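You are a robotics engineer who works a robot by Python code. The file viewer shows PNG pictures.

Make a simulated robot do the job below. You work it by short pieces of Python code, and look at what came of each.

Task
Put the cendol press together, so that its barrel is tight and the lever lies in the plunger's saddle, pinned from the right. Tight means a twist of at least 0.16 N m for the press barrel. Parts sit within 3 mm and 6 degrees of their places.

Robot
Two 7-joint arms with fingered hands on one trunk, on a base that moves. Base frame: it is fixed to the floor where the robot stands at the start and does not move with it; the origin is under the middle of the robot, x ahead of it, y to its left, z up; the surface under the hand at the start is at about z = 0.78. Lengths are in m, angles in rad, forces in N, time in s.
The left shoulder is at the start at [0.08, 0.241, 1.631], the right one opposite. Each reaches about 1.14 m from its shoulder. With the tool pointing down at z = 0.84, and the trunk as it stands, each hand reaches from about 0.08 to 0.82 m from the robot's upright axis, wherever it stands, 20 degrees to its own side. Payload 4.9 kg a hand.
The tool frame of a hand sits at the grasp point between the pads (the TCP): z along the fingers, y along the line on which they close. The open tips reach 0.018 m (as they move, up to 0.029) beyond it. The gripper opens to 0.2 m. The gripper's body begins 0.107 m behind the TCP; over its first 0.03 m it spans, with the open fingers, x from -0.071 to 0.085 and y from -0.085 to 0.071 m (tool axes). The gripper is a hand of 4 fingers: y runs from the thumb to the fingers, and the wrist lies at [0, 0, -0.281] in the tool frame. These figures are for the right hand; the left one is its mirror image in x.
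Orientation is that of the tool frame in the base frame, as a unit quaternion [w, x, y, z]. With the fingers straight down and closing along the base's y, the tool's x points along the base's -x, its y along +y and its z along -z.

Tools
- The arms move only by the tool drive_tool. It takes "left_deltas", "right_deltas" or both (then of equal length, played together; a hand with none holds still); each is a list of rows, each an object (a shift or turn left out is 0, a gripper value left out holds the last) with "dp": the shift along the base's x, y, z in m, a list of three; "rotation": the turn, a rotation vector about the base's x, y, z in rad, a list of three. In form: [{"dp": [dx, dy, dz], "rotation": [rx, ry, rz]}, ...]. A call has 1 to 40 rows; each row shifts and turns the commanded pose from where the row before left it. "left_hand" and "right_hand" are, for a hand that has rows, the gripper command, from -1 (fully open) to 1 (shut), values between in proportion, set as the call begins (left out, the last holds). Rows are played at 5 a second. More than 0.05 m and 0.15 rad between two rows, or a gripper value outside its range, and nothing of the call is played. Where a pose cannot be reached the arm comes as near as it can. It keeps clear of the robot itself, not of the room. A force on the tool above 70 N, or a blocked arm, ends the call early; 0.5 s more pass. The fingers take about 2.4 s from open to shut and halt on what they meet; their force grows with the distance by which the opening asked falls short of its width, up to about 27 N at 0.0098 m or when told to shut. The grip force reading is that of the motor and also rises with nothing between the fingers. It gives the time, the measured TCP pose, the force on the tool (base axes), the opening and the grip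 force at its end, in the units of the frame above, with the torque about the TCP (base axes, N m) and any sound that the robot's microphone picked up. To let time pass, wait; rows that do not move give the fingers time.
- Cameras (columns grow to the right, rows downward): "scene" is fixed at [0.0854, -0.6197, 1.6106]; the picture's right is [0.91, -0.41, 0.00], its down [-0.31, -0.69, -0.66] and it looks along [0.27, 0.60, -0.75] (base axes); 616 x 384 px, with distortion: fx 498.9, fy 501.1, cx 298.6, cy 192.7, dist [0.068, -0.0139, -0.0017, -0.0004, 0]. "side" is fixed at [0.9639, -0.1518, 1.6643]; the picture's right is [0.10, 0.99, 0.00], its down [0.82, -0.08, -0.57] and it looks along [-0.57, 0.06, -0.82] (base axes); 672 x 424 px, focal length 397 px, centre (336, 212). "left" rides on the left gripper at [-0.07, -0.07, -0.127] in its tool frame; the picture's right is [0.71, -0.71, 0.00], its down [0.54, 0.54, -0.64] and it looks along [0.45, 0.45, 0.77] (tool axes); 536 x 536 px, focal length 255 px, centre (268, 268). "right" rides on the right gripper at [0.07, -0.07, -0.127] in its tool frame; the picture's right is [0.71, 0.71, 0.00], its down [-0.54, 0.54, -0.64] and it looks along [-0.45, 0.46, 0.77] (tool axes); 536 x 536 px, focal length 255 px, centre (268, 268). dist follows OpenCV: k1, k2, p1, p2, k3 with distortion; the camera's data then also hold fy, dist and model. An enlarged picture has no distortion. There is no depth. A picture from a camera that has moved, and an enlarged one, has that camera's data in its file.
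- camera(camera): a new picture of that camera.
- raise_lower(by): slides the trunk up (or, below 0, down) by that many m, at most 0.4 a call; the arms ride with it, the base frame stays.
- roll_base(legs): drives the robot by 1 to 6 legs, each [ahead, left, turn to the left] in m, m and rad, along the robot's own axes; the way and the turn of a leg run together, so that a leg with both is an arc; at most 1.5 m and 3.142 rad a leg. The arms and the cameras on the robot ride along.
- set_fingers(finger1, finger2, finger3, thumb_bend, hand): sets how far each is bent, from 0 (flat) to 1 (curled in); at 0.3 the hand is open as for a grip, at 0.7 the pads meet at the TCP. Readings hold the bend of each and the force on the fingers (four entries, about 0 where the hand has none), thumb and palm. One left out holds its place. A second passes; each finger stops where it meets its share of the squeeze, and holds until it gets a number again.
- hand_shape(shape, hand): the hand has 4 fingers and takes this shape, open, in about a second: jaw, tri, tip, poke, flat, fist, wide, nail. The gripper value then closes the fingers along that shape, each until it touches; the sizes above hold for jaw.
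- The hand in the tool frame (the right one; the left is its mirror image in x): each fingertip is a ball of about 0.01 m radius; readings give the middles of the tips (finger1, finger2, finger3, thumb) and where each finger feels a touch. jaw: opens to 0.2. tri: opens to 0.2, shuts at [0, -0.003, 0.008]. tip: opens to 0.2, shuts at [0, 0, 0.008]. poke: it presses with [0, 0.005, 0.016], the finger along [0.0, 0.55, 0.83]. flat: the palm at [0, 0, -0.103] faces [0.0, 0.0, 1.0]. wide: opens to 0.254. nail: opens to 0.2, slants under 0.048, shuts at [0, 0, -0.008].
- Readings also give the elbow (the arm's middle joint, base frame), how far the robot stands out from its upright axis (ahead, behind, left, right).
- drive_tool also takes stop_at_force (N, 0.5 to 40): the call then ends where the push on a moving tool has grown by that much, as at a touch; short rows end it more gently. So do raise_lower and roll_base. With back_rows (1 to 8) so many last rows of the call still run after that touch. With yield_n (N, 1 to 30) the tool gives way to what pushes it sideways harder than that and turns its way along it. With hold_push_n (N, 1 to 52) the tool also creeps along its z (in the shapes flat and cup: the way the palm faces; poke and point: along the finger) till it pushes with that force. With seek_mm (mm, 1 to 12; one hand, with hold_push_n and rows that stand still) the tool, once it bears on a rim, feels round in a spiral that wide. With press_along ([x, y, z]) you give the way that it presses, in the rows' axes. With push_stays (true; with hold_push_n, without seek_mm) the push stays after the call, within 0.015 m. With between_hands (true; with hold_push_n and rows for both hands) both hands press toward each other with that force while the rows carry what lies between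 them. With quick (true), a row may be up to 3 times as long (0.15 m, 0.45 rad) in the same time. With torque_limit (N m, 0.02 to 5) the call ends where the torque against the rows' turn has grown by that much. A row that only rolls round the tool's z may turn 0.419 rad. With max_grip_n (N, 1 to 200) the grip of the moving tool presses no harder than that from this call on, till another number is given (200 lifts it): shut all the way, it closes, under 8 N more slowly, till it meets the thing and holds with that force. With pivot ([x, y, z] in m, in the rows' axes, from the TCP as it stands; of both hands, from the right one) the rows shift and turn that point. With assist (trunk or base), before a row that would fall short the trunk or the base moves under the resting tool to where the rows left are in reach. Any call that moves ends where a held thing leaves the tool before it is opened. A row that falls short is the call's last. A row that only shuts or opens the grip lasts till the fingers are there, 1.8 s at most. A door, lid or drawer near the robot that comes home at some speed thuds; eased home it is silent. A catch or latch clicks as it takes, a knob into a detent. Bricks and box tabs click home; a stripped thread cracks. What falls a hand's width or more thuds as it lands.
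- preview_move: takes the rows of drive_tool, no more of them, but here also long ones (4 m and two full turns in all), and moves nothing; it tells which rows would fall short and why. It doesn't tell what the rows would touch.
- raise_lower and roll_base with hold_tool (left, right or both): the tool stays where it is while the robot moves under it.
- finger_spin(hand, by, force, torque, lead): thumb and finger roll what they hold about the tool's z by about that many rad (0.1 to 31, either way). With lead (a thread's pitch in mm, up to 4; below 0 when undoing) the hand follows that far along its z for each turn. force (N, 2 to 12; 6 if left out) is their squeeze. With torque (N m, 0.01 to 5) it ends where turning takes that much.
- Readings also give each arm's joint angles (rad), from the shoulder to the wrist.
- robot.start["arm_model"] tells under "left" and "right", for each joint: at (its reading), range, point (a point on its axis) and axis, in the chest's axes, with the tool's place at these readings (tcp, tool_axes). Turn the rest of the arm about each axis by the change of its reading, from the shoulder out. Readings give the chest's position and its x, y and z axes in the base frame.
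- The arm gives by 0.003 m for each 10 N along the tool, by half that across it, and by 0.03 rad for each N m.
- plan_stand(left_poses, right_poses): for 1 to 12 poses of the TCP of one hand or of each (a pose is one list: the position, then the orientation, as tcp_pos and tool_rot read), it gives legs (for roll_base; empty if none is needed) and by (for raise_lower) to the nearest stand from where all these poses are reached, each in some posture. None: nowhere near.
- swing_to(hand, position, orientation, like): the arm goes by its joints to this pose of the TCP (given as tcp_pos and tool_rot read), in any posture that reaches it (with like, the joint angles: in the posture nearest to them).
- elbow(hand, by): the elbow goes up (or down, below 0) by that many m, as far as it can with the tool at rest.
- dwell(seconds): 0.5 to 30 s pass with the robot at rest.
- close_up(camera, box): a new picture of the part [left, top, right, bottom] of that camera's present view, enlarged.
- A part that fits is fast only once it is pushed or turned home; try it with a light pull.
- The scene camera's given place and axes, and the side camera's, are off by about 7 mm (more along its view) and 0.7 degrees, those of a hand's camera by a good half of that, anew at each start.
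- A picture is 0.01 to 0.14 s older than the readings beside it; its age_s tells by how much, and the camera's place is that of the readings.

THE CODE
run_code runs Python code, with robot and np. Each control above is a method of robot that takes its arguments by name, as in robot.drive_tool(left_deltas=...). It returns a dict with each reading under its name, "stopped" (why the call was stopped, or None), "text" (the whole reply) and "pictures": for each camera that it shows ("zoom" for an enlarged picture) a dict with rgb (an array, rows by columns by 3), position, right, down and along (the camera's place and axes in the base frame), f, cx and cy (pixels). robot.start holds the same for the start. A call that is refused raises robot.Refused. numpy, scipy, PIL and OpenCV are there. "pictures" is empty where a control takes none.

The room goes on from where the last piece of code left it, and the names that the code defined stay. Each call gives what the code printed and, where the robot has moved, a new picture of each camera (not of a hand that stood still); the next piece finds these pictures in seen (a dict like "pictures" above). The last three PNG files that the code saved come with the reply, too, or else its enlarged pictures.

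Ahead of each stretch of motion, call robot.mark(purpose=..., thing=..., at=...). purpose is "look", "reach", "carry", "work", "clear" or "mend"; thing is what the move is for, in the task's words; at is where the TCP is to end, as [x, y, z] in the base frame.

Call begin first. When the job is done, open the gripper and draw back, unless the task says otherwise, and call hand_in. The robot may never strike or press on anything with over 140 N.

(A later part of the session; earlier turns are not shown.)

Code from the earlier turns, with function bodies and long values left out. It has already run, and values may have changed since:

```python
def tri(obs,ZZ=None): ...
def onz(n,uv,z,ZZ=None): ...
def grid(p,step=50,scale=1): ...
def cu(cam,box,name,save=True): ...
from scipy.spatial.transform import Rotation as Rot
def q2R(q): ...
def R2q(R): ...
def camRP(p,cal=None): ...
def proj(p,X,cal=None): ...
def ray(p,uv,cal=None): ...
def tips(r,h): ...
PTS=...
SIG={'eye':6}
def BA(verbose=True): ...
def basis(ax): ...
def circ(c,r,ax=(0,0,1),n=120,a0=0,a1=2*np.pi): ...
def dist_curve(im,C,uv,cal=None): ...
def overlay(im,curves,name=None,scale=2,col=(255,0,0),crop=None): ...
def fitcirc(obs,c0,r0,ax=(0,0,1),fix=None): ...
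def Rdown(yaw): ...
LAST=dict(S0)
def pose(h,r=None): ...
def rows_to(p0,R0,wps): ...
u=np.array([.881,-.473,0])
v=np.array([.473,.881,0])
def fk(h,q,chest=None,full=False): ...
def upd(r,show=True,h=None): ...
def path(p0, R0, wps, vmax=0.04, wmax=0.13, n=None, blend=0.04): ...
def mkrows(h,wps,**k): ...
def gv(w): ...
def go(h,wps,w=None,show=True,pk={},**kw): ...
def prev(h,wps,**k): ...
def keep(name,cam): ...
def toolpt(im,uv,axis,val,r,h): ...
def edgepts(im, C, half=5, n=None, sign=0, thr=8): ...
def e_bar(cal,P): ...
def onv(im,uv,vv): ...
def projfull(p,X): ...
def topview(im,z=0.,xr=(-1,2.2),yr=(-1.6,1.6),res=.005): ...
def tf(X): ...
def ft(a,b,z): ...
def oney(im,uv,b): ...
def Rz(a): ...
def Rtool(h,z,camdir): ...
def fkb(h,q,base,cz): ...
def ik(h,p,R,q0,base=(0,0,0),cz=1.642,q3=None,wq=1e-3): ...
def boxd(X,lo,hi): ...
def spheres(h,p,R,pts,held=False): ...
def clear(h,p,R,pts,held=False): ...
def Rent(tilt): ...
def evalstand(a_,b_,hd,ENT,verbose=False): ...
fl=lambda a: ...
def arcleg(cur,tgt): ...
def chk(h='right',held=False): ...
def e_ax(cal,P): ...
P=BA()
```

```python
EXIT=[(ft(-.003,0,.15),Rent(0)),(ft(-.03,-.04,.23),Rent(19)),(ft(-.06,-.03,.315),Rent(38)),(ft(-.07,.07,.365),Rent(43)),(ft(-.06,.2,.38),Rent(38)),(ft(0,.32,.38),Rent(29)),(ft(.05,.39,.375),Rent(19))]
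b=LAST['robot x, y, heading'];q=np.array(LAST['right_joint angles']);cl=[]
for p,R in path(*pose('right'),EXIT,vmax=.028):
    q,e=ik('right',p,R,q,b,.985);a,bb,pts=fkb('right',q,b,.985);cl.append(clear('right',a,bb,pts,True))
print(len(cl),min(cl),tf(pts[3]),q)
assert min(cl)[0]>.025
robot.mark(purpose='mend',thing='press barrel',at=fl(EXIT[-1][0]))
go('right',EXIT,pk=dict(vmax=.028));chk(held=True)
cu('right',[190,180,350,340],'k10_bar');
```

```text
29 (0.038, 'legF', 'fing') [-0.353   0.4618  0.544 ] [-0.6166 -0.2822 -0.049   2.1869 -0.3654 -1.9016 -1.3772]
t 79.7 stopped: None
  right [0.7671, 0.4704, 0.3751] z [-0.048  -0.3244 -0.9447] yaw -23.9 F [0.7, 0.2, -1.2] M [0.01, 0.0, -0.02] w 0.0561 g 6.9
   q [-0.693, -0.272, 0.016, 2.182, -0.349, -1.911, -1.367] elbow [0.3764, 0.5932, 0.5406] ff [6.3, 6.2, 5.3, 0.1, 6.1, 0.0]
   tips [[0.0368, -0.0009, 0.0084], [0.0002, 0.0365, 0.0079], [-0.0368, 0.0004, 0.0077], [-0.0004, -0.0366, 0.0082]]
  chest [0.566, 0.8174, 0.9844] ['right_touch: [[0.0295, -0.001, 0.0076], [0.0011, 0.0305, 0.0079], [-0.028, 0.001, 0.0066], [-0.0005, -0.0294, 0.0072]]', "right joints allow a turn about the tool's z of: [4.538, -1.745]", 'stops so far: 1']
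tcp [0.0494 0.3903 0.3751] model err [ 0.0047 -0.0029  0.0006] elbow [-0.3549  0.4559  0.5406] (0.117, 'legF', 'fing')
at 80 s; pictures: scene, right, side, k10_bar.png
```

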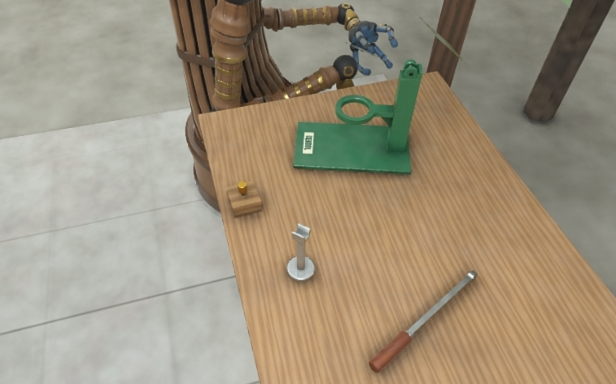

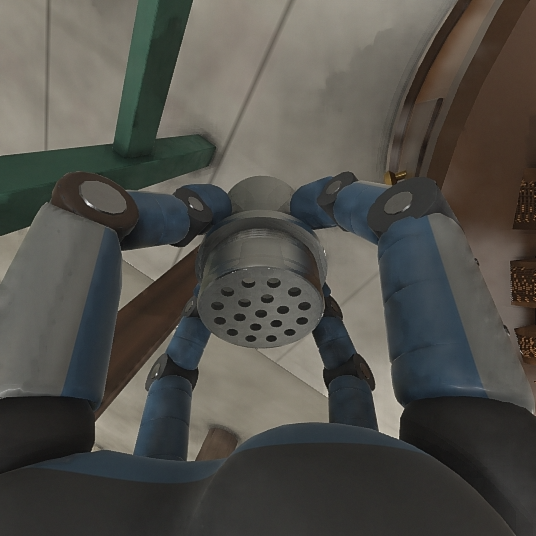

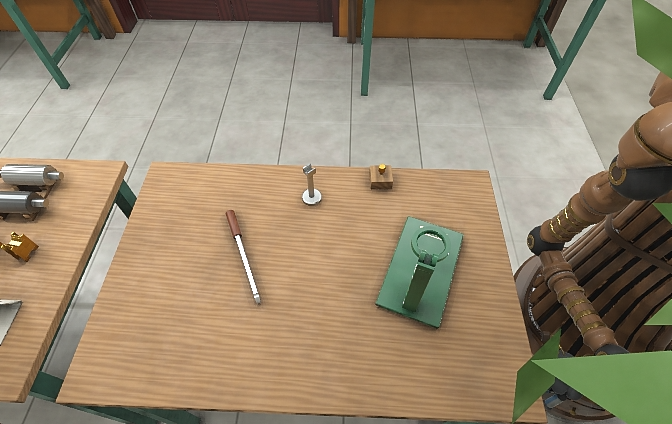

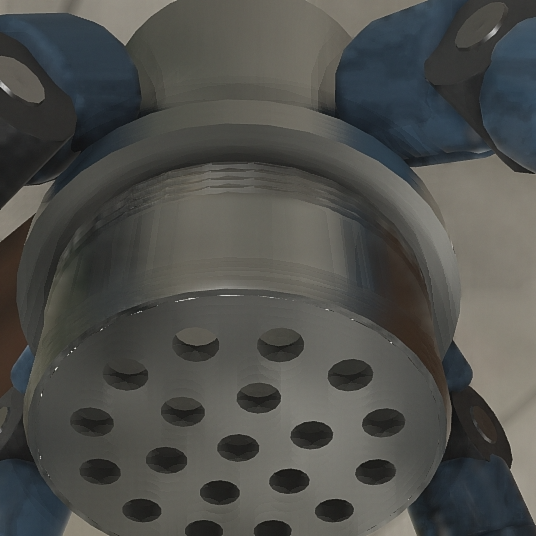

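```python
robot.mark(purpose='mend',thing='press barrel',at=[.767,.47,1.08])
upd(robot.raise_lower(by=.4),h='right')
if not LAST['stopped']: upd(robot.raise_lower(by=.305))
cu('right',[190,180,350,340],'k11_bar');
```

```text
t 85.1 stopped: None
  right [0.7684, 0.4703, 0.7756] z [-0.0472 -0.3224 -0.9454] yaw -23.7 F [0.4, 0.0, -2.3] M [-0.01, -0.04, -0.01] w 0.0555 g 7.0
   q [-0.709, -0.271, 0.028, 2.178, -0.344, -1.911, -1.361] elbow [0.3781, 0.5929, 0.9435] ff [7.1, 6.1, 4.5, 0.1, 6.2, 0.1]
   tips [[0.0365, -0.0007, 0.0081], [0.0007, 0.037, 0.0082], [-0.0366, 0.0003, 0.008], [-0.0004, -0.0366, 0.0082]]
  chest [0.5679, 0.817, 1.386] ['right_touch: [[0.0301, -0.0009, 0.0085], [0.0016, 0.0289, 0.0089], [-0.0288, 0.0011, 0.0076], [0.0007, -0.03, 0.0088]]', 'stops so far: 1']
t 89.4 stopped: None
  left [1.0312, 0.7362, 1.2066] z [ 0.0282 -0.9944 -0.1018] yaw 85.8 F [-0.4, 0.7, -0.9] M [-0.01, 0.01, -0.01] w 0.1101 g 0.2
   q [0.166, -0.6, 0.471, 2.058, 1.738, -1.358, 2.316] elbow [0.6141, 1.0786, 1.3027] ff [0.0, 0.0, 0.0, 0.0, 0.0, 0.0]
   tips [[-0.0645, -0.0001, 0.0071], [0.0, 0.0636, 0.0074], [0.0648, 0.0001, 0.0076], [0.0003, -0.0654, 0.0078]]
  right [0.7678, 0.4708, 1.0804] z [-0.0472 -0.3224 -0.9454] yaw -23.7 F [-0.9, -0.1, -0.7] M [0.0, 0.0, -0.02] w 0.0562 g 7.0
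   q [-0.7, -0.272, 0.023, 2.18, -0.346, -1.909, -1.363] elbow [0.3782, 0.5933, 1.2462] ff [6.5, 6.3, 5.2, 0.0, 6.5, 0.0]
   tips [[0.0373, -0.0004, 0.0079], [0.0, 0.0365, 0.0079], [-0.0364, 0.001, 0.0073], [-0.0004, -0.0366, 0.0082]]
  chest [0.5678, 0.8185, 1.6895] ['right_touch: [[0.03, -0.0007, 0.0082], [0.0012, 0.0285, 0.0083], [-0.0286, 0.0001, 0.0086], [-0.0009, -0.0304, 0.0087]]', 'stops so far: 1']
at 89 s; pictures: scene, right, left, side, k11_bar.png
```

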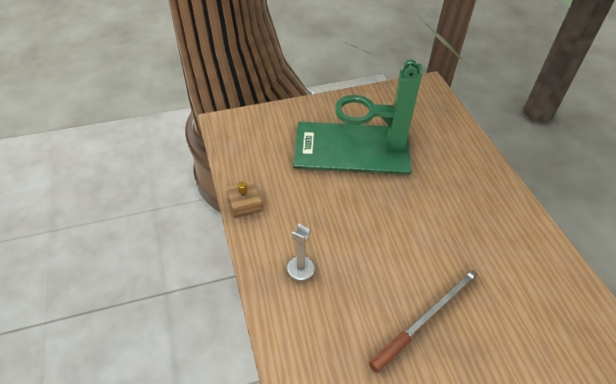

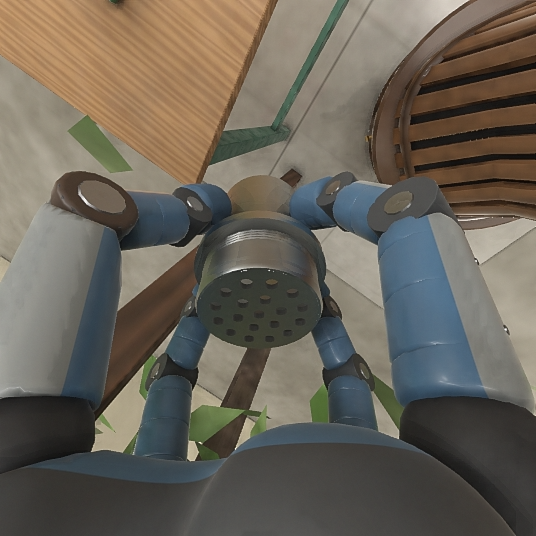

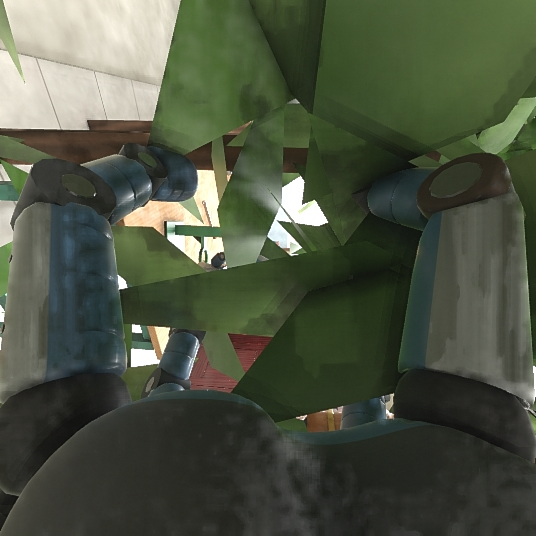

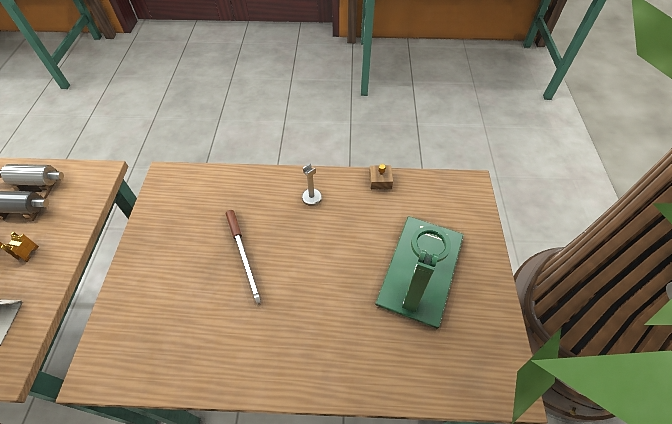

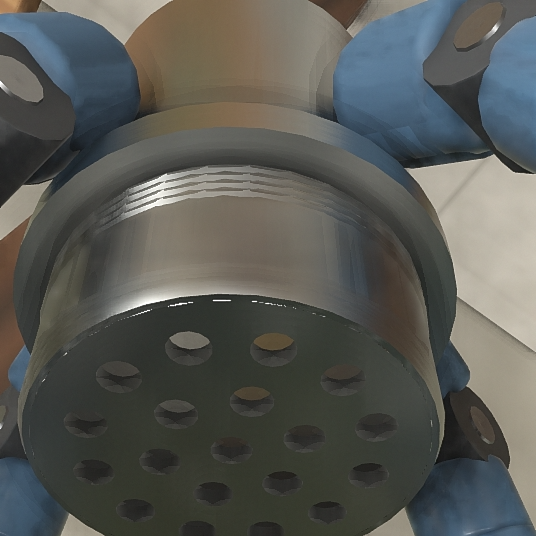

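```python
cur=LAST['robot x, y, heading']
W2=(-.17,.70,0.);W1=(-.17,.10,0.);W0=(-.05,0.,0.)
legs=[arcleg(cur,W2),arcleg(W2,W1),arcleg(W1,W0)];print(legs)
robot.mark(purpose='mend',thing='press barrel',at=[.33,-.11,1.08])
upd(robot.roll_base(legs=legs));print(LAST['robot x, y, heading'])
cu('right',[190,180,350,340],'k12_bar');
```

```text
[[-0.6587911469552714, -0.387148969275719, 0.755], [0.0, -0.6, 0.0], [0.12000000000000001, -0.1, 0.0]]
t 98.2 stopped: None
  left [0.3426, 0.2609, 1.2083] z [ 0.6997 -0.7071 -0.1023] yaw 128.8 F [0.8, 0.3, 0.0] M [-0.04, 0.02, 0.02] w 0.1101 g 0.0
   q [0.166, -0.6, 0.471, 2.059, 1.738, -1.358, 2.316] elbow [-0.1948, 0.228, 1.3005] ff [0.0, 0.1, 0.0, 0.1, 0.0, 0.0]
   tips [[-0.0645, -0.0001, 0.0071], [0.0, 0.0636, 0.0074], [0.0648, 0.0001, 0.0076], [0.0003, -0.0654, 0.0078]]
  right [0.3318, -0.1108, 1.0812] z [ 0.1837 -0.268  -0.9457] yaw 19.3 F [-0.8, 0.1, -2.3] M [-0.02, 0.03, -0.01] w 0.0551 g 6.9
   q [-0.7, -0.271, 0.023, 2.182, -0.346, -1.913, -1.365] elbow [-0.0375, -0.2868, 1.2464] ff [6.6, 6.0, 4.7, 0.0, 6.3, 0.1]
   tips [[0.0373, -0.0004, 0.0079], [0.0, 0.0365, 0.0079], [-0.0364, 0.001, 0.0073], [-0.0004, -0.0366, 0.0082]]
  chest [-0.0517, 0.0067, 1.6897] ['right_touch: [[0.0303, -0.0006, 0.0081], [0.0002, 0.0295, 0.0081], [-0.0291, 0.0015, 0.0076], [-0.0008, -0.0295, 0.0082]]', 'stops so far: 1']
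[-0.0545, 0.008, -0.01]
at 98 s; pictures: scene, right, left, side, k12_bar.png
```

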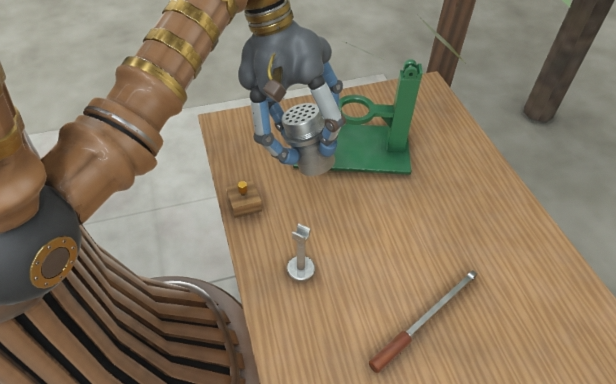

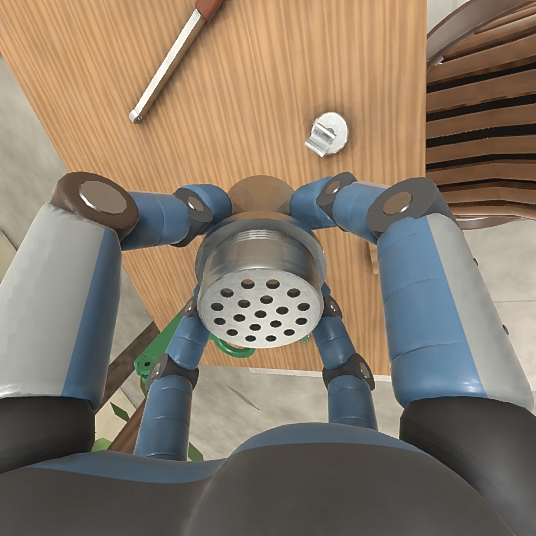

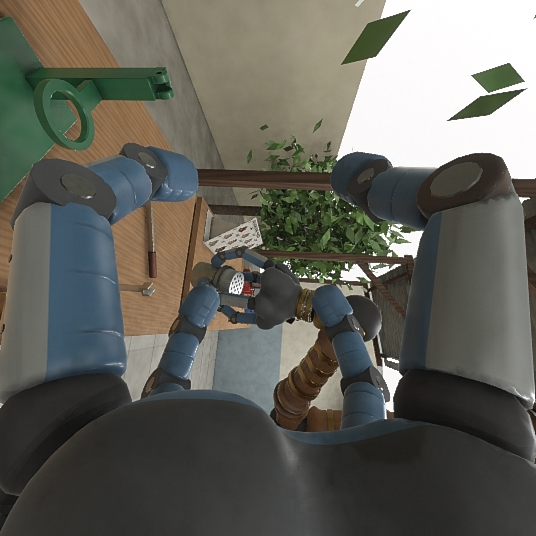

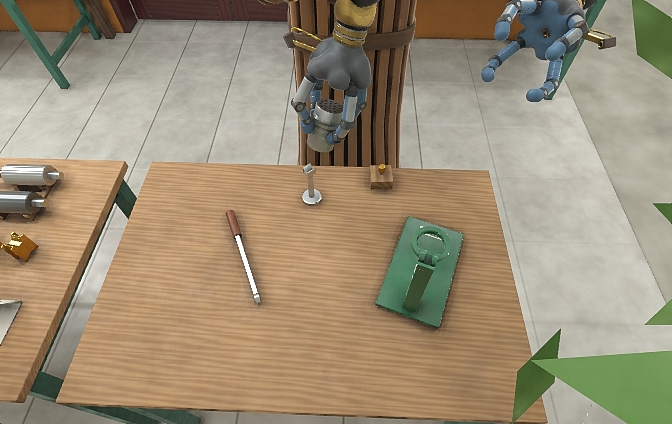

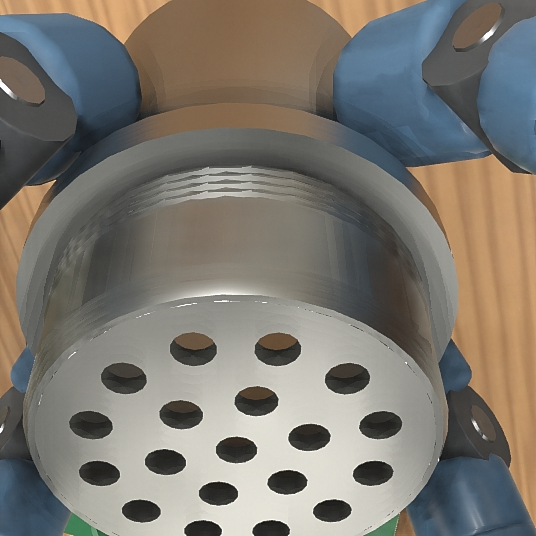

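```python
cu('left',[20,50,190,220],'l5_fr')
cu('right',[285,90,375,180],'r5_pl')
HL=P['holeL'];HR=P['holeR'];HC=(HL+HR)/2
print('ring out',fitcirc([('s_ring',[(125,160),(243,88),(250,241)]),('d_fork',[(222,160),(330,68),(456,180)])],[.545,.1,.905],.043))
x,e=fitcirc([('s_ring',[(153,163),(243,105),(335,168),(245,224)]),('d_fork',[(248,160),(335,89),(428,175)]),('r4_fr',[(136,345),(271,375),(185,313),(225,408)])],[.545,.1,.905],.033);print(x,e)
RING=x[:3];print(HC,np.linalg.norm(HL-HR),np.linalg.norm((HC-RING)[:2]),np.degrees(np.arctan2(*(HC-RING)[1::-1])))
overlay('l5_fr',[circ(RING,.0328),circ(RING,.0427),circ(HL,.0043,v),circ(HL,.0124,v)],'l5_fr')
HO=np.array([.42,-.02,1.15]);dH=np.array([0,1.,0])
RrH=Rtool('right',dH,[-1,0,-1]);RlH=Rtool('left',-dH,[1,0,0])
b=LAST['robot x, y, heading']
for h,pp,RR in (('right',HO,RrH),('left',HO+dH*.11,RlH)):
    q=np.array(LAST[h+'_joint angles'])
    for p,R in path(*pose(h),[(pp,RR)]): q,e=ik(h,p,R,q,b,1.69)
    print(h,q,e,fkb(h,q,b,1.69)[2][3])
N=20
rl=mkrows('left',[(HO+dH*.11,RlH)],n=N);rr=mkrows('right',[([.38,-.10,1.13],Rot.from_rotvec(.5*Rot.from_matrix(RrH@pose('right')[1].T).as_rotvec()).as_matrix()@pose('right')[1]),(HO,RrH)],n=N)
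print(robot.preview_move(left_deltas=rl+rows_to(HO+dH*.11,RlH,[(HO+dH*.034,RlH)]),right_deltas=rr+[{'dp':[0,0,0]}])['text'])
```

```text
ring out (array([0.5455, 0.1001, 0.9069, 0.0425]), np.float64(0.8))
[0.5453 0.0997 0.9071 0.0328] 1.6
[0.6328 0.0528 1.0083] 0.03413930887874539 0.09925465425234684 -28.194509526732933
right [-0.1903 -0.1044  0.3121  1.5484  1.5866 -1.704  -1.6936] 1.838346047456948e-07 [ 0.0191 -0.2452  1.2412]
left [-0.1507 -0.0912  0.4125  1.5322  1.5759 -1.8236  2.2301] 2.8249424715437613e-07 [0.0287 0.2673 1.2413]
every row is in reach
left fingertips at the last pose, as now bent (base frame): [[0.465, 0.008, 1.104], [0.373, 0.008, 1.105], [0.373, 0.008, 1.196], [0.464, 0.008, 1.196]]
right fingertips at the last pose, as now bent (base frame): [[0.381, -0.012, 1.149], [0.418, -0.012, 1.186], [0.455, -0.012, 1.149], [0.418, -0.012, 1.112]]
at 98 s; pictures: scene, side, r5_pl.png, l5_fr.png
```

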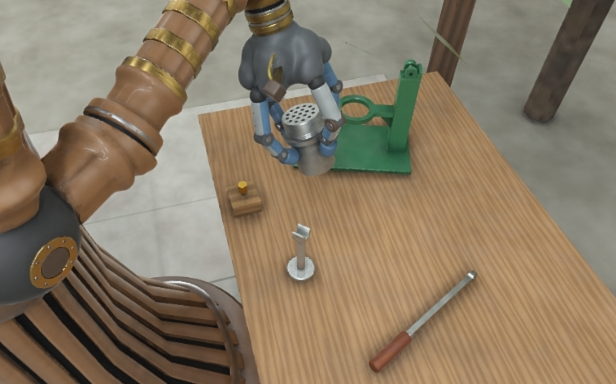

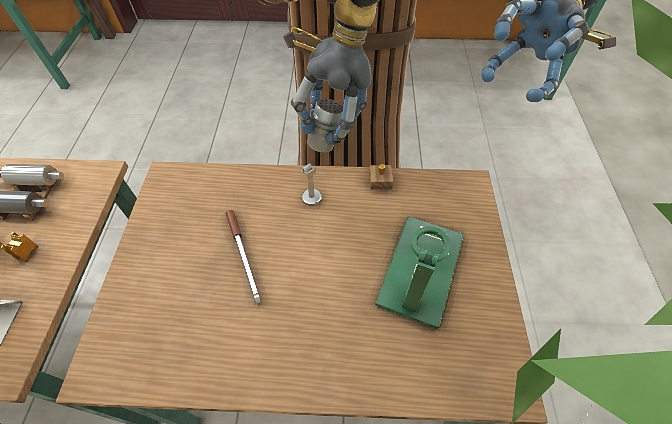

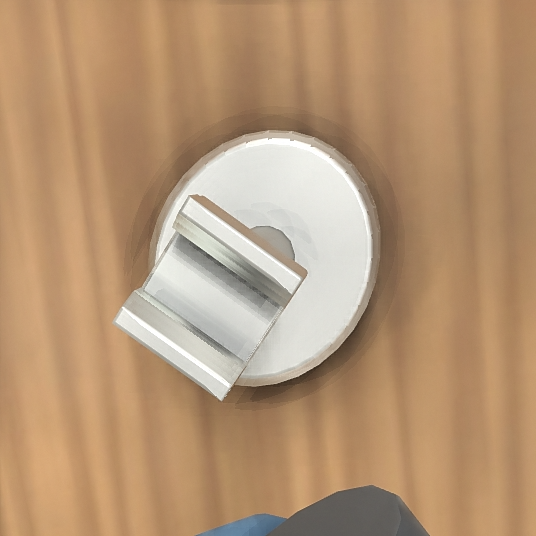

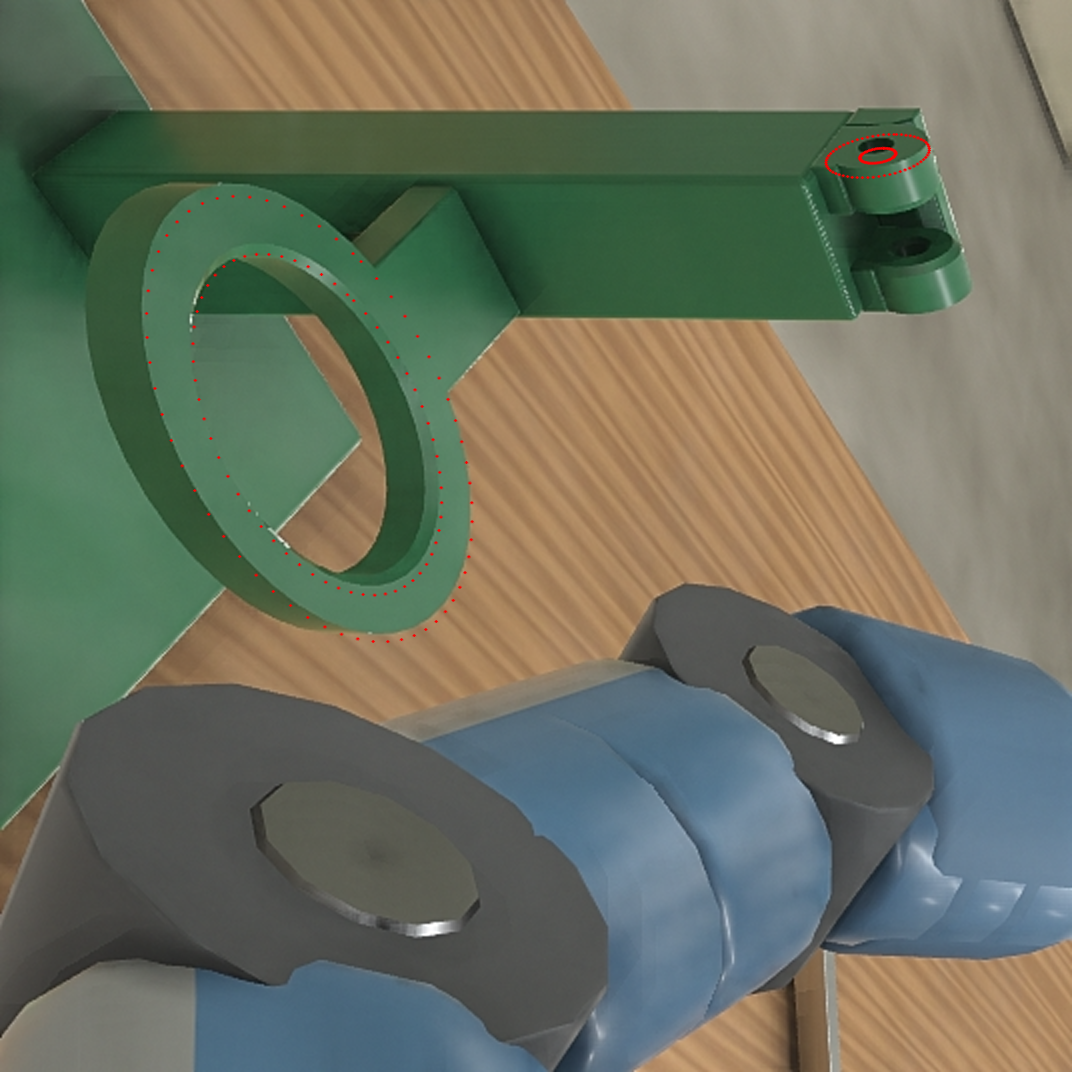

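```python
robot.mark(purpose='mend',thing='press barrel',at=fl(HO))
upd(robot.drive_tool(left_deltas=rl,right_deltas=rr,left_hand=gv(.095)))
H1=dict(LAST)
cu('left',[195,130,345,280],'h1_l')
cu('right',[190,160,350,360],'h1_r')
pm=proj(dict(seen['side'],cam='side'),HO+dH*.03);print(pm)
cu('side',[pm[0]-70,max(0,pm[1]-45),pm[0]+70,max(0,pm[1]-45)+90],'h1_d');
```

```text
t 103.4 stopped: None
  left [0.419, 0.0915, 1.1515] z [-0.0026 -1.      0.0011] yaw 89.9 F [1.2, 0.9, -0.3] M [0.0, 0.0, 0.02] w 0.0955 g 0.0
   q [-0.166, -0.094, 0.433, 1.538, 1.58, -1.833, 2.232] elbow [0.024, 0.2634, 1.2404] ff [0.0, 0.1, 0.0, 0.1, 0.0, 0.0]
   tips [[-0.0574, -0.0001, 0.0078], [0.0005, 0.057, 0.0073], [0.0569, 0.0004, 0.0086], [-0.0001, -0.0568, 0.0078]]
  right [0.4193, -0.0193, 1.1506] z [ 0.0071  1.     -0.    ] yaw -90.2 F [-0.5, -0.6, -2.0] M [0.04, 0.02, -0.01] w 0.0556 g 6.4
   q [-0.176, -0.117, 0.291, 1.564, 1.59, -1.688, -1.693] elbow [0.013, -0.2498, 1.2396] ff [6.2, 5.9, 5.6, 0.0, 7.0, 0.1]
   tips [[0.0373, -0.0004, 0.0079], [0.0002, 0.0359, 0.0081], [-0.0375, -0.0004, 0.0083], [-0.0004, -0.0366, 0.0082]]
  chest [-0.0506, 0.0074, 1.6899] ['right_touch: [[0.0304, -0.0009, 0.0077], [0.0007, 0.0295, 0.0079], [-0.0309, -0.0002, 0.0077], [-0.0011, -0.0299, 0.0068]]', "left joints allow a turn about the tool's z of: [5.236, -0.698]", "right joints allow a turn about the tool's z of: [4.538, -1.222]", 'stops so far: 1']
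[393.1054 122.9672]
at 103 s; pictures: scene, right, left, side, h1_l.png, h1_r.png, h1_d.png
```

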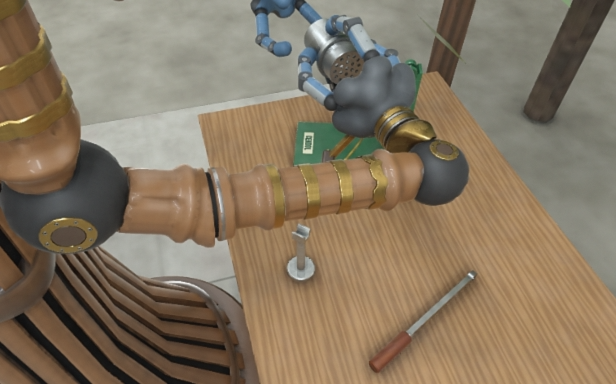

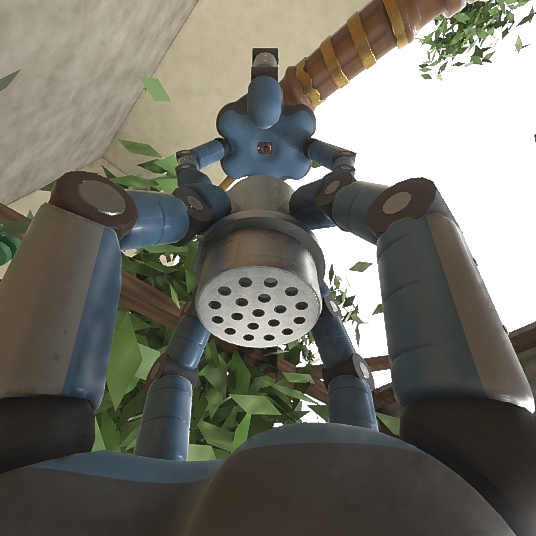

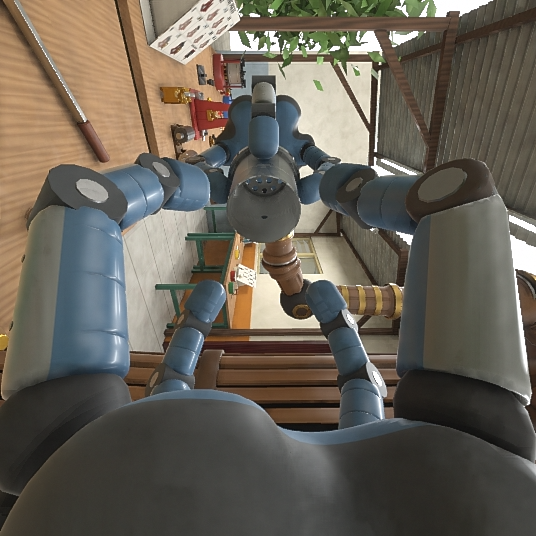

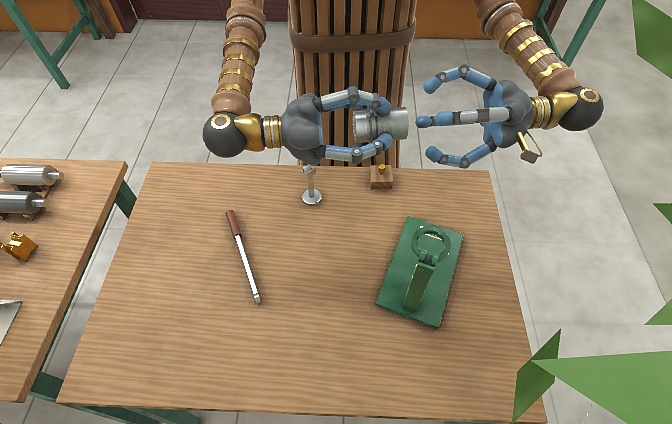

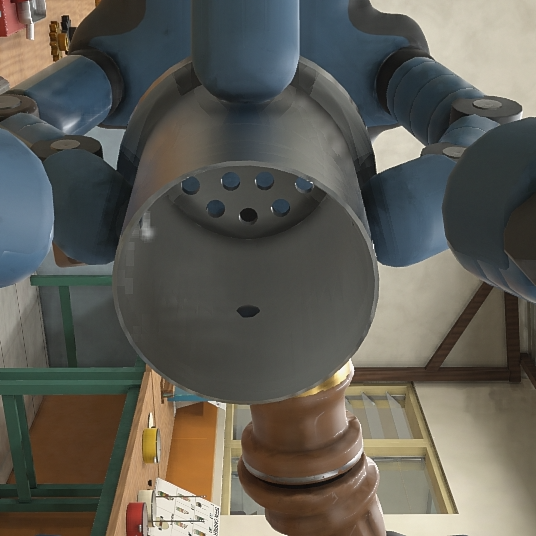

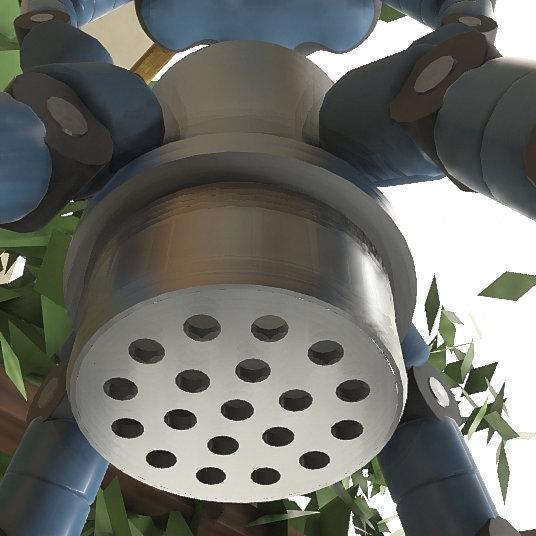

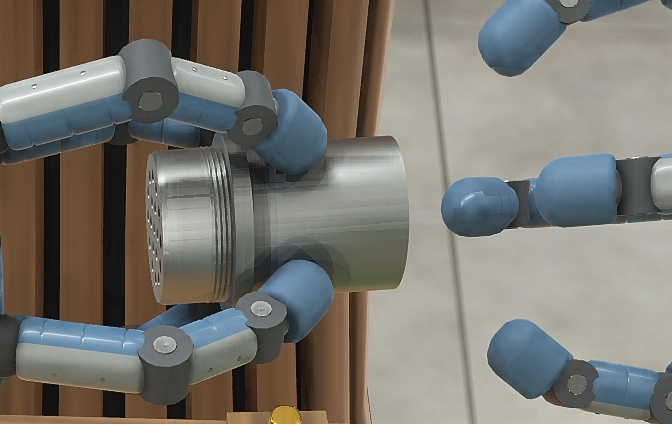

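```python
rimobs=[('h1_l',[(113,285),(379,280),(245,161),(248,403),(152,197),(152,370),(340,368),(340,195)])]
x,e=fitcirc(rimobs,HO+dH*.052,.0298,ax=dH,fix={3:.0298});print('rim',x,e)
pr_,Rr_=pose('right')
botc=toolpt('h1_r',(237,409),2,-.042,LAST,'right');print('bottom in right tool',botc,pr_+Rr_@botc)
print(fitcirc([('h1_r',[(70,392),(405,390),(237,286),(237,502),(120,315),(120,470),(355,468),(355,313)])],pr_+Rr_@botc,.0286,ax=dH,fix={3:.0286}))
print('tips centre',tips(LAST,'right').mean(0))
overlay('h1_d',[circ(x[:3],.0298,dH),circ(x[:3]-dH*.094,.0286,dH),circ(x[:3]-dH*.061,.0355,dH),circ(x[:3]-dH*.067,.0355,dH)],'o1');
```

```text
rim [0.4188 0.0319 1.1505 0.0298] 1.7
bottom in right tool [-0.0005 -0.0015 -0.042 ] [ 0.4195 -0.0613  1.1491]
(array([ 0.4172, -0.0638,  1.1474,  0.0286]), np.float64(3.8))
tips centre [ 0.4195 -0.0112  1.1502]
at 103 s; pictures: o1.png
```

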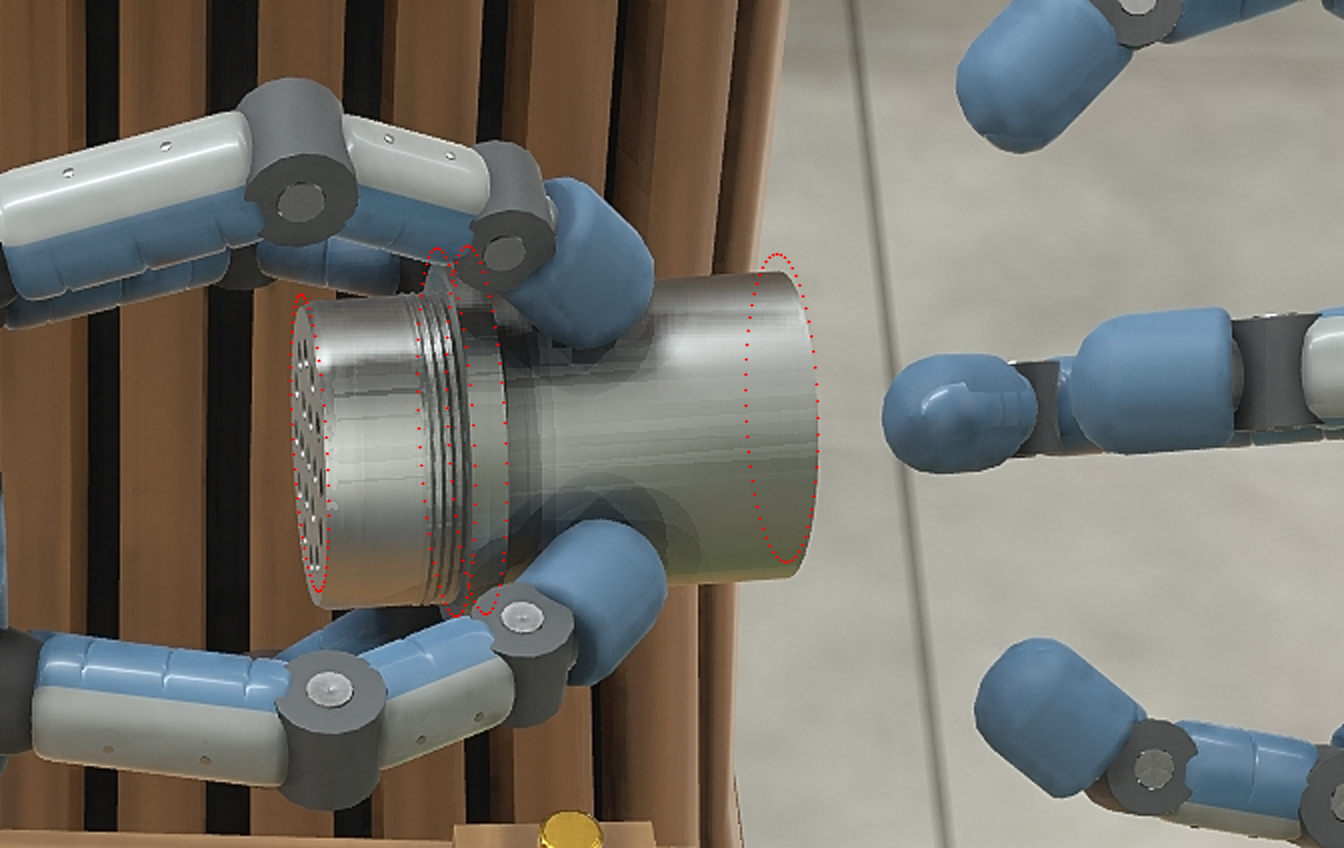

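```python
robot.mark(purpose='mend',thing='press barrel',at=[.4192,.016,1.1503])
go('left',[([.4192,.016,1.1503],RlH)],w=.08,pk=dict(vmax=.02))
print(LAST['right_contact_force'])
if not LAST['stopped'] and np.linalg.norm(pose('left')[0]-[.4192,.016,1.1503])<.003:
    upd(robot.drive_tool(left_deltas=[{'dp':[0,0,0]}],left_hand=1,max_grip_n=7))
H2=dict(LAST)
cu('left',[185,160,345,320],'h2_l')
cu('side',[pm[0]-70,max(0,pm[1]-45),pm[0]+70,max(0,pm[1]-45)+90],'h2_d');
```

```text
t 105.2 stopped: None
  left [0.4186, 0.0162, 1.151] z [ 0.0005 -1.      0.0013] yaw 90.1 F [-0.5, 0.2, 0.0] M [-0.03, 0.02, -0.04] w 0.0798 g 0.1
   q [-0.23, -0.126, 0.312, 1.567, 1.6, -1.648, 2.234] elbow [0.011, 0.2646, 1.2411] ff [0.0, 0.1, 0.0, 0.0, 0.0, 0.0]
   tips [[-0.0499, -0.0002, 0.0084], [-0.0006, 0.0496, 0.0081], [0.0499, 0.0005, 0.0079], [-0.0001, -0.0493, 0.007]]
  chest [-0.0506, 0.0072, 1.6899] ['right_touch: [[0.0288, -0.0013, 0.0084], [-0.0002, 0.0288, 0.0084], [-0.0293, -0.0009, 0.0081], [-0.0012, -0.0315, 0.0061]]', "left joints allow a turn about the tool's z of: [5.236, -0.698]", 'stops so far: 1']
[0.6, 0.0, -1.1]
t 106.9 stopped: None
  left [0.4186, 0.0162, 1.1511] z [ 0.0005 -1.      0.0013] yaw 90.1 F [0.8, -0.1, 1.4] M [0.02, 0.06, -0.02] w 0.0529 g 6.7
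   q [-0.23, -0.126, 0.312, 1.567, 1.6, -1.648, 2.234] elbow [0.011, 0.2646, 1.2411] ff [6.2, 7.8, 6.3, 0.1, 7.8, 0.0]
   tips [[-0.0366, -0.0004, 0.0081], [0.0002, 0.0367, 0.0083], [0.0372, -0.0002, 0.0081], [0.0004, -0.0369, 0.0076]]
  right [0.4178, -0.0208, 1.1499] z [ 0.0071  1.     -0.    ] yaw -90.2 F [0.4, -1.1, -2.8] M [0.03, -0.06, -0.03] w 0.0564 g 6.7
   q [-0.176, -0.117, 0.291, 1.564, 1.59, -1.688, -1.693] elbow [0.013, -0.2498, 1.2396] ff [6.3, 5.6, 5.4, 0.0, 6.7, 0.0]
   tips [[0.0368, -0.001, 0.0082], [0.0002, 0.0359, 0.0081], [-0.0375, -0.0004, 0.0083], [0.0003, -0.0385, 0.0076]]
  chest [-0.0506, 0.0071, 1.6899] ['left_mean force: [0.2, 0.17, 0.26]', 'left_touch: [[-0.0297, -0.0006, 0.0087], [-0.0015, 0.0295, 0.0089], [0.0295, 0.0012, 0.0082], [0.0016, -0.0293, 0.0077]]', 'right_mean force: [-0.11, -0.09, -1.96]', 'right_touch: [[0.0295, -0.001, 0.008], [0.0, 0.029, 0.0081], [-0.0304, -0.0002, 0.008], [-0.0007, -0.031, 0.0072]]', "left joints allow a turn about the tool's z of: [5.236, -0.698]", 'stops so far: 1']
at 107 s; pictures: scene, left, side, h2_l.png, h2_d.png
```

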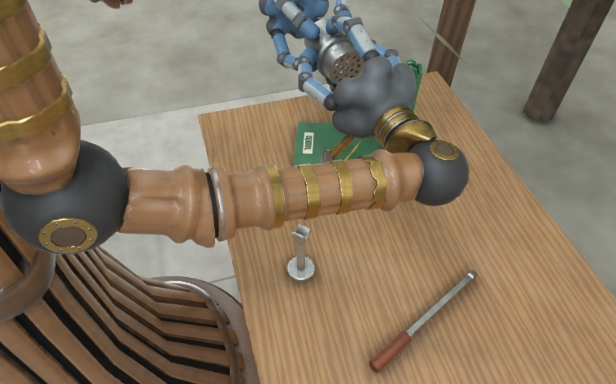

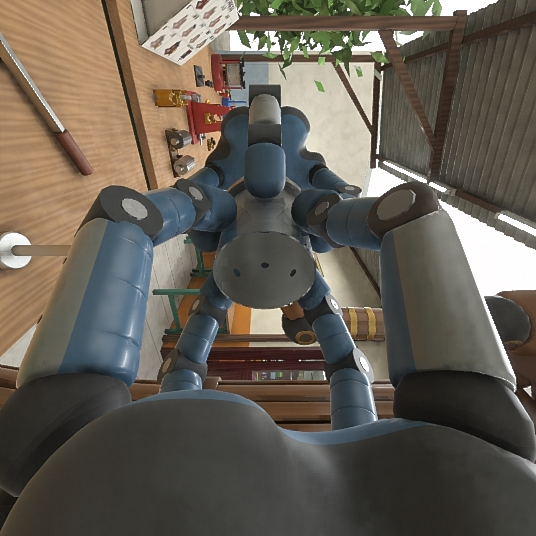

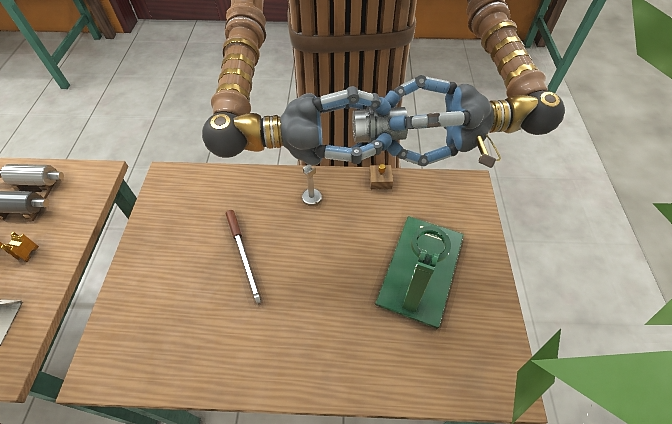

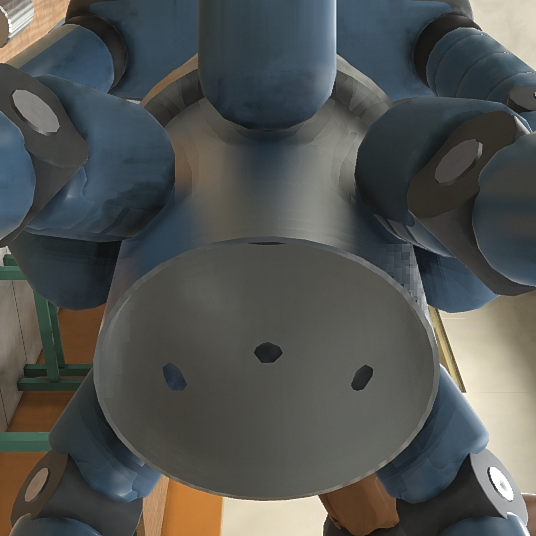

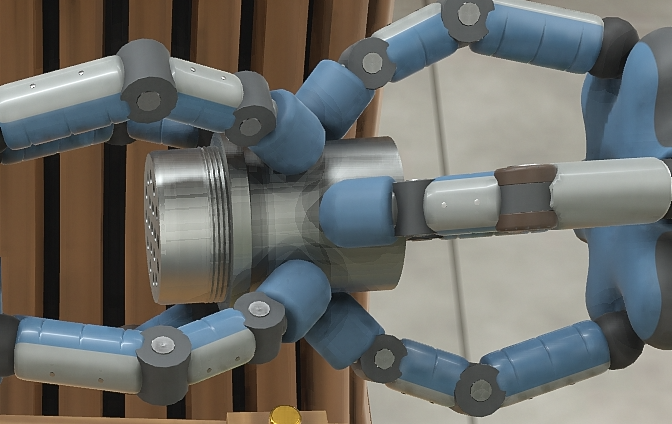

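```python
p,R=pose('right')
robot.mark(purpose='mend',thing='press barrel',at=fl(p-dH*.1))
rows=[{'dp':[0,0,0]}]*4+mkrows('right',[(p-dH*.10,R)],vmax=.025)
upd(robot.drive_tool(right_deltas=rows,right_hand=gv(.11)))
H3=dict(LAST)
cu('left',[185,160,345,320],'h3_l')
cu('right',[195,130,345,280],'h3_r')
cu('side',[pm[0]-70,max(0,pm[1]-45),pm[0]+70,max(0,pm[1]-45)+90],'h3_d');
```

```text
t 110.7 stopped: None
  left [0.4185, 0.016, 1.1507] z [ 0.0013 -1.     -0.0005] yaw 90.0 F [0.7, -0.7, 1.1] M [0.07, -0.03, 0.04] w 0.0526 g 6.6
   q [-0.23, -0.126, 0.312, 1.569, 1.599, -1.648, 2.234] elbow [0.011, 0.2646, 1.2411] ff [6.4, 8.0, 5.9, 0.0, 7.4, 0.1]
   tips [[-0.0366, -0.0004, 0.0081], [0.0002, 0.0367, 0.0083], [0.0372, -0.0002, 0.0081], [0.0004, -0.0369, 0.0076]]
  right [0.4184, -0.1211, 1.1487] z [0.0028 1.     0.    ] yaw -180.0 F [0.6, -0.3, -0.5] M [0.01, 0.01, -0.01] w 0.1094 g 0.1
   q [-0.066, -0.051, 0.435, 1.496, 1.545, -1.943, -1.702] elbow [0.0408, -0.2505, 1.2432] ff [0.0, 0.1, 0.0, 0.0, 0.0, 0.1]
   tips [[0.0646, -0.0001, 0.0082], [-0.0002, 0.0639, 0.0087], [-0.0644, -0.0004, 0.0072], [0.0002, -0.064, 0.0089]]
  chest [-0.0516, 0.0051, 1.6896] ['left_touch: [[-0.0307, 0.0006, 0.0069], [-0.0012, 0.0298, 0.0097], [0.0288, 0.0012, 0.0086], [0.0011, -0.0295, 0.0082]]', "right joints allow a turn about the tool's z of: [4.712, -1.222]", 'stops so far: 1']
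at 111 s; pictures: scene, right, side, h3_l.png, h3_r.png, h3_d.png
```

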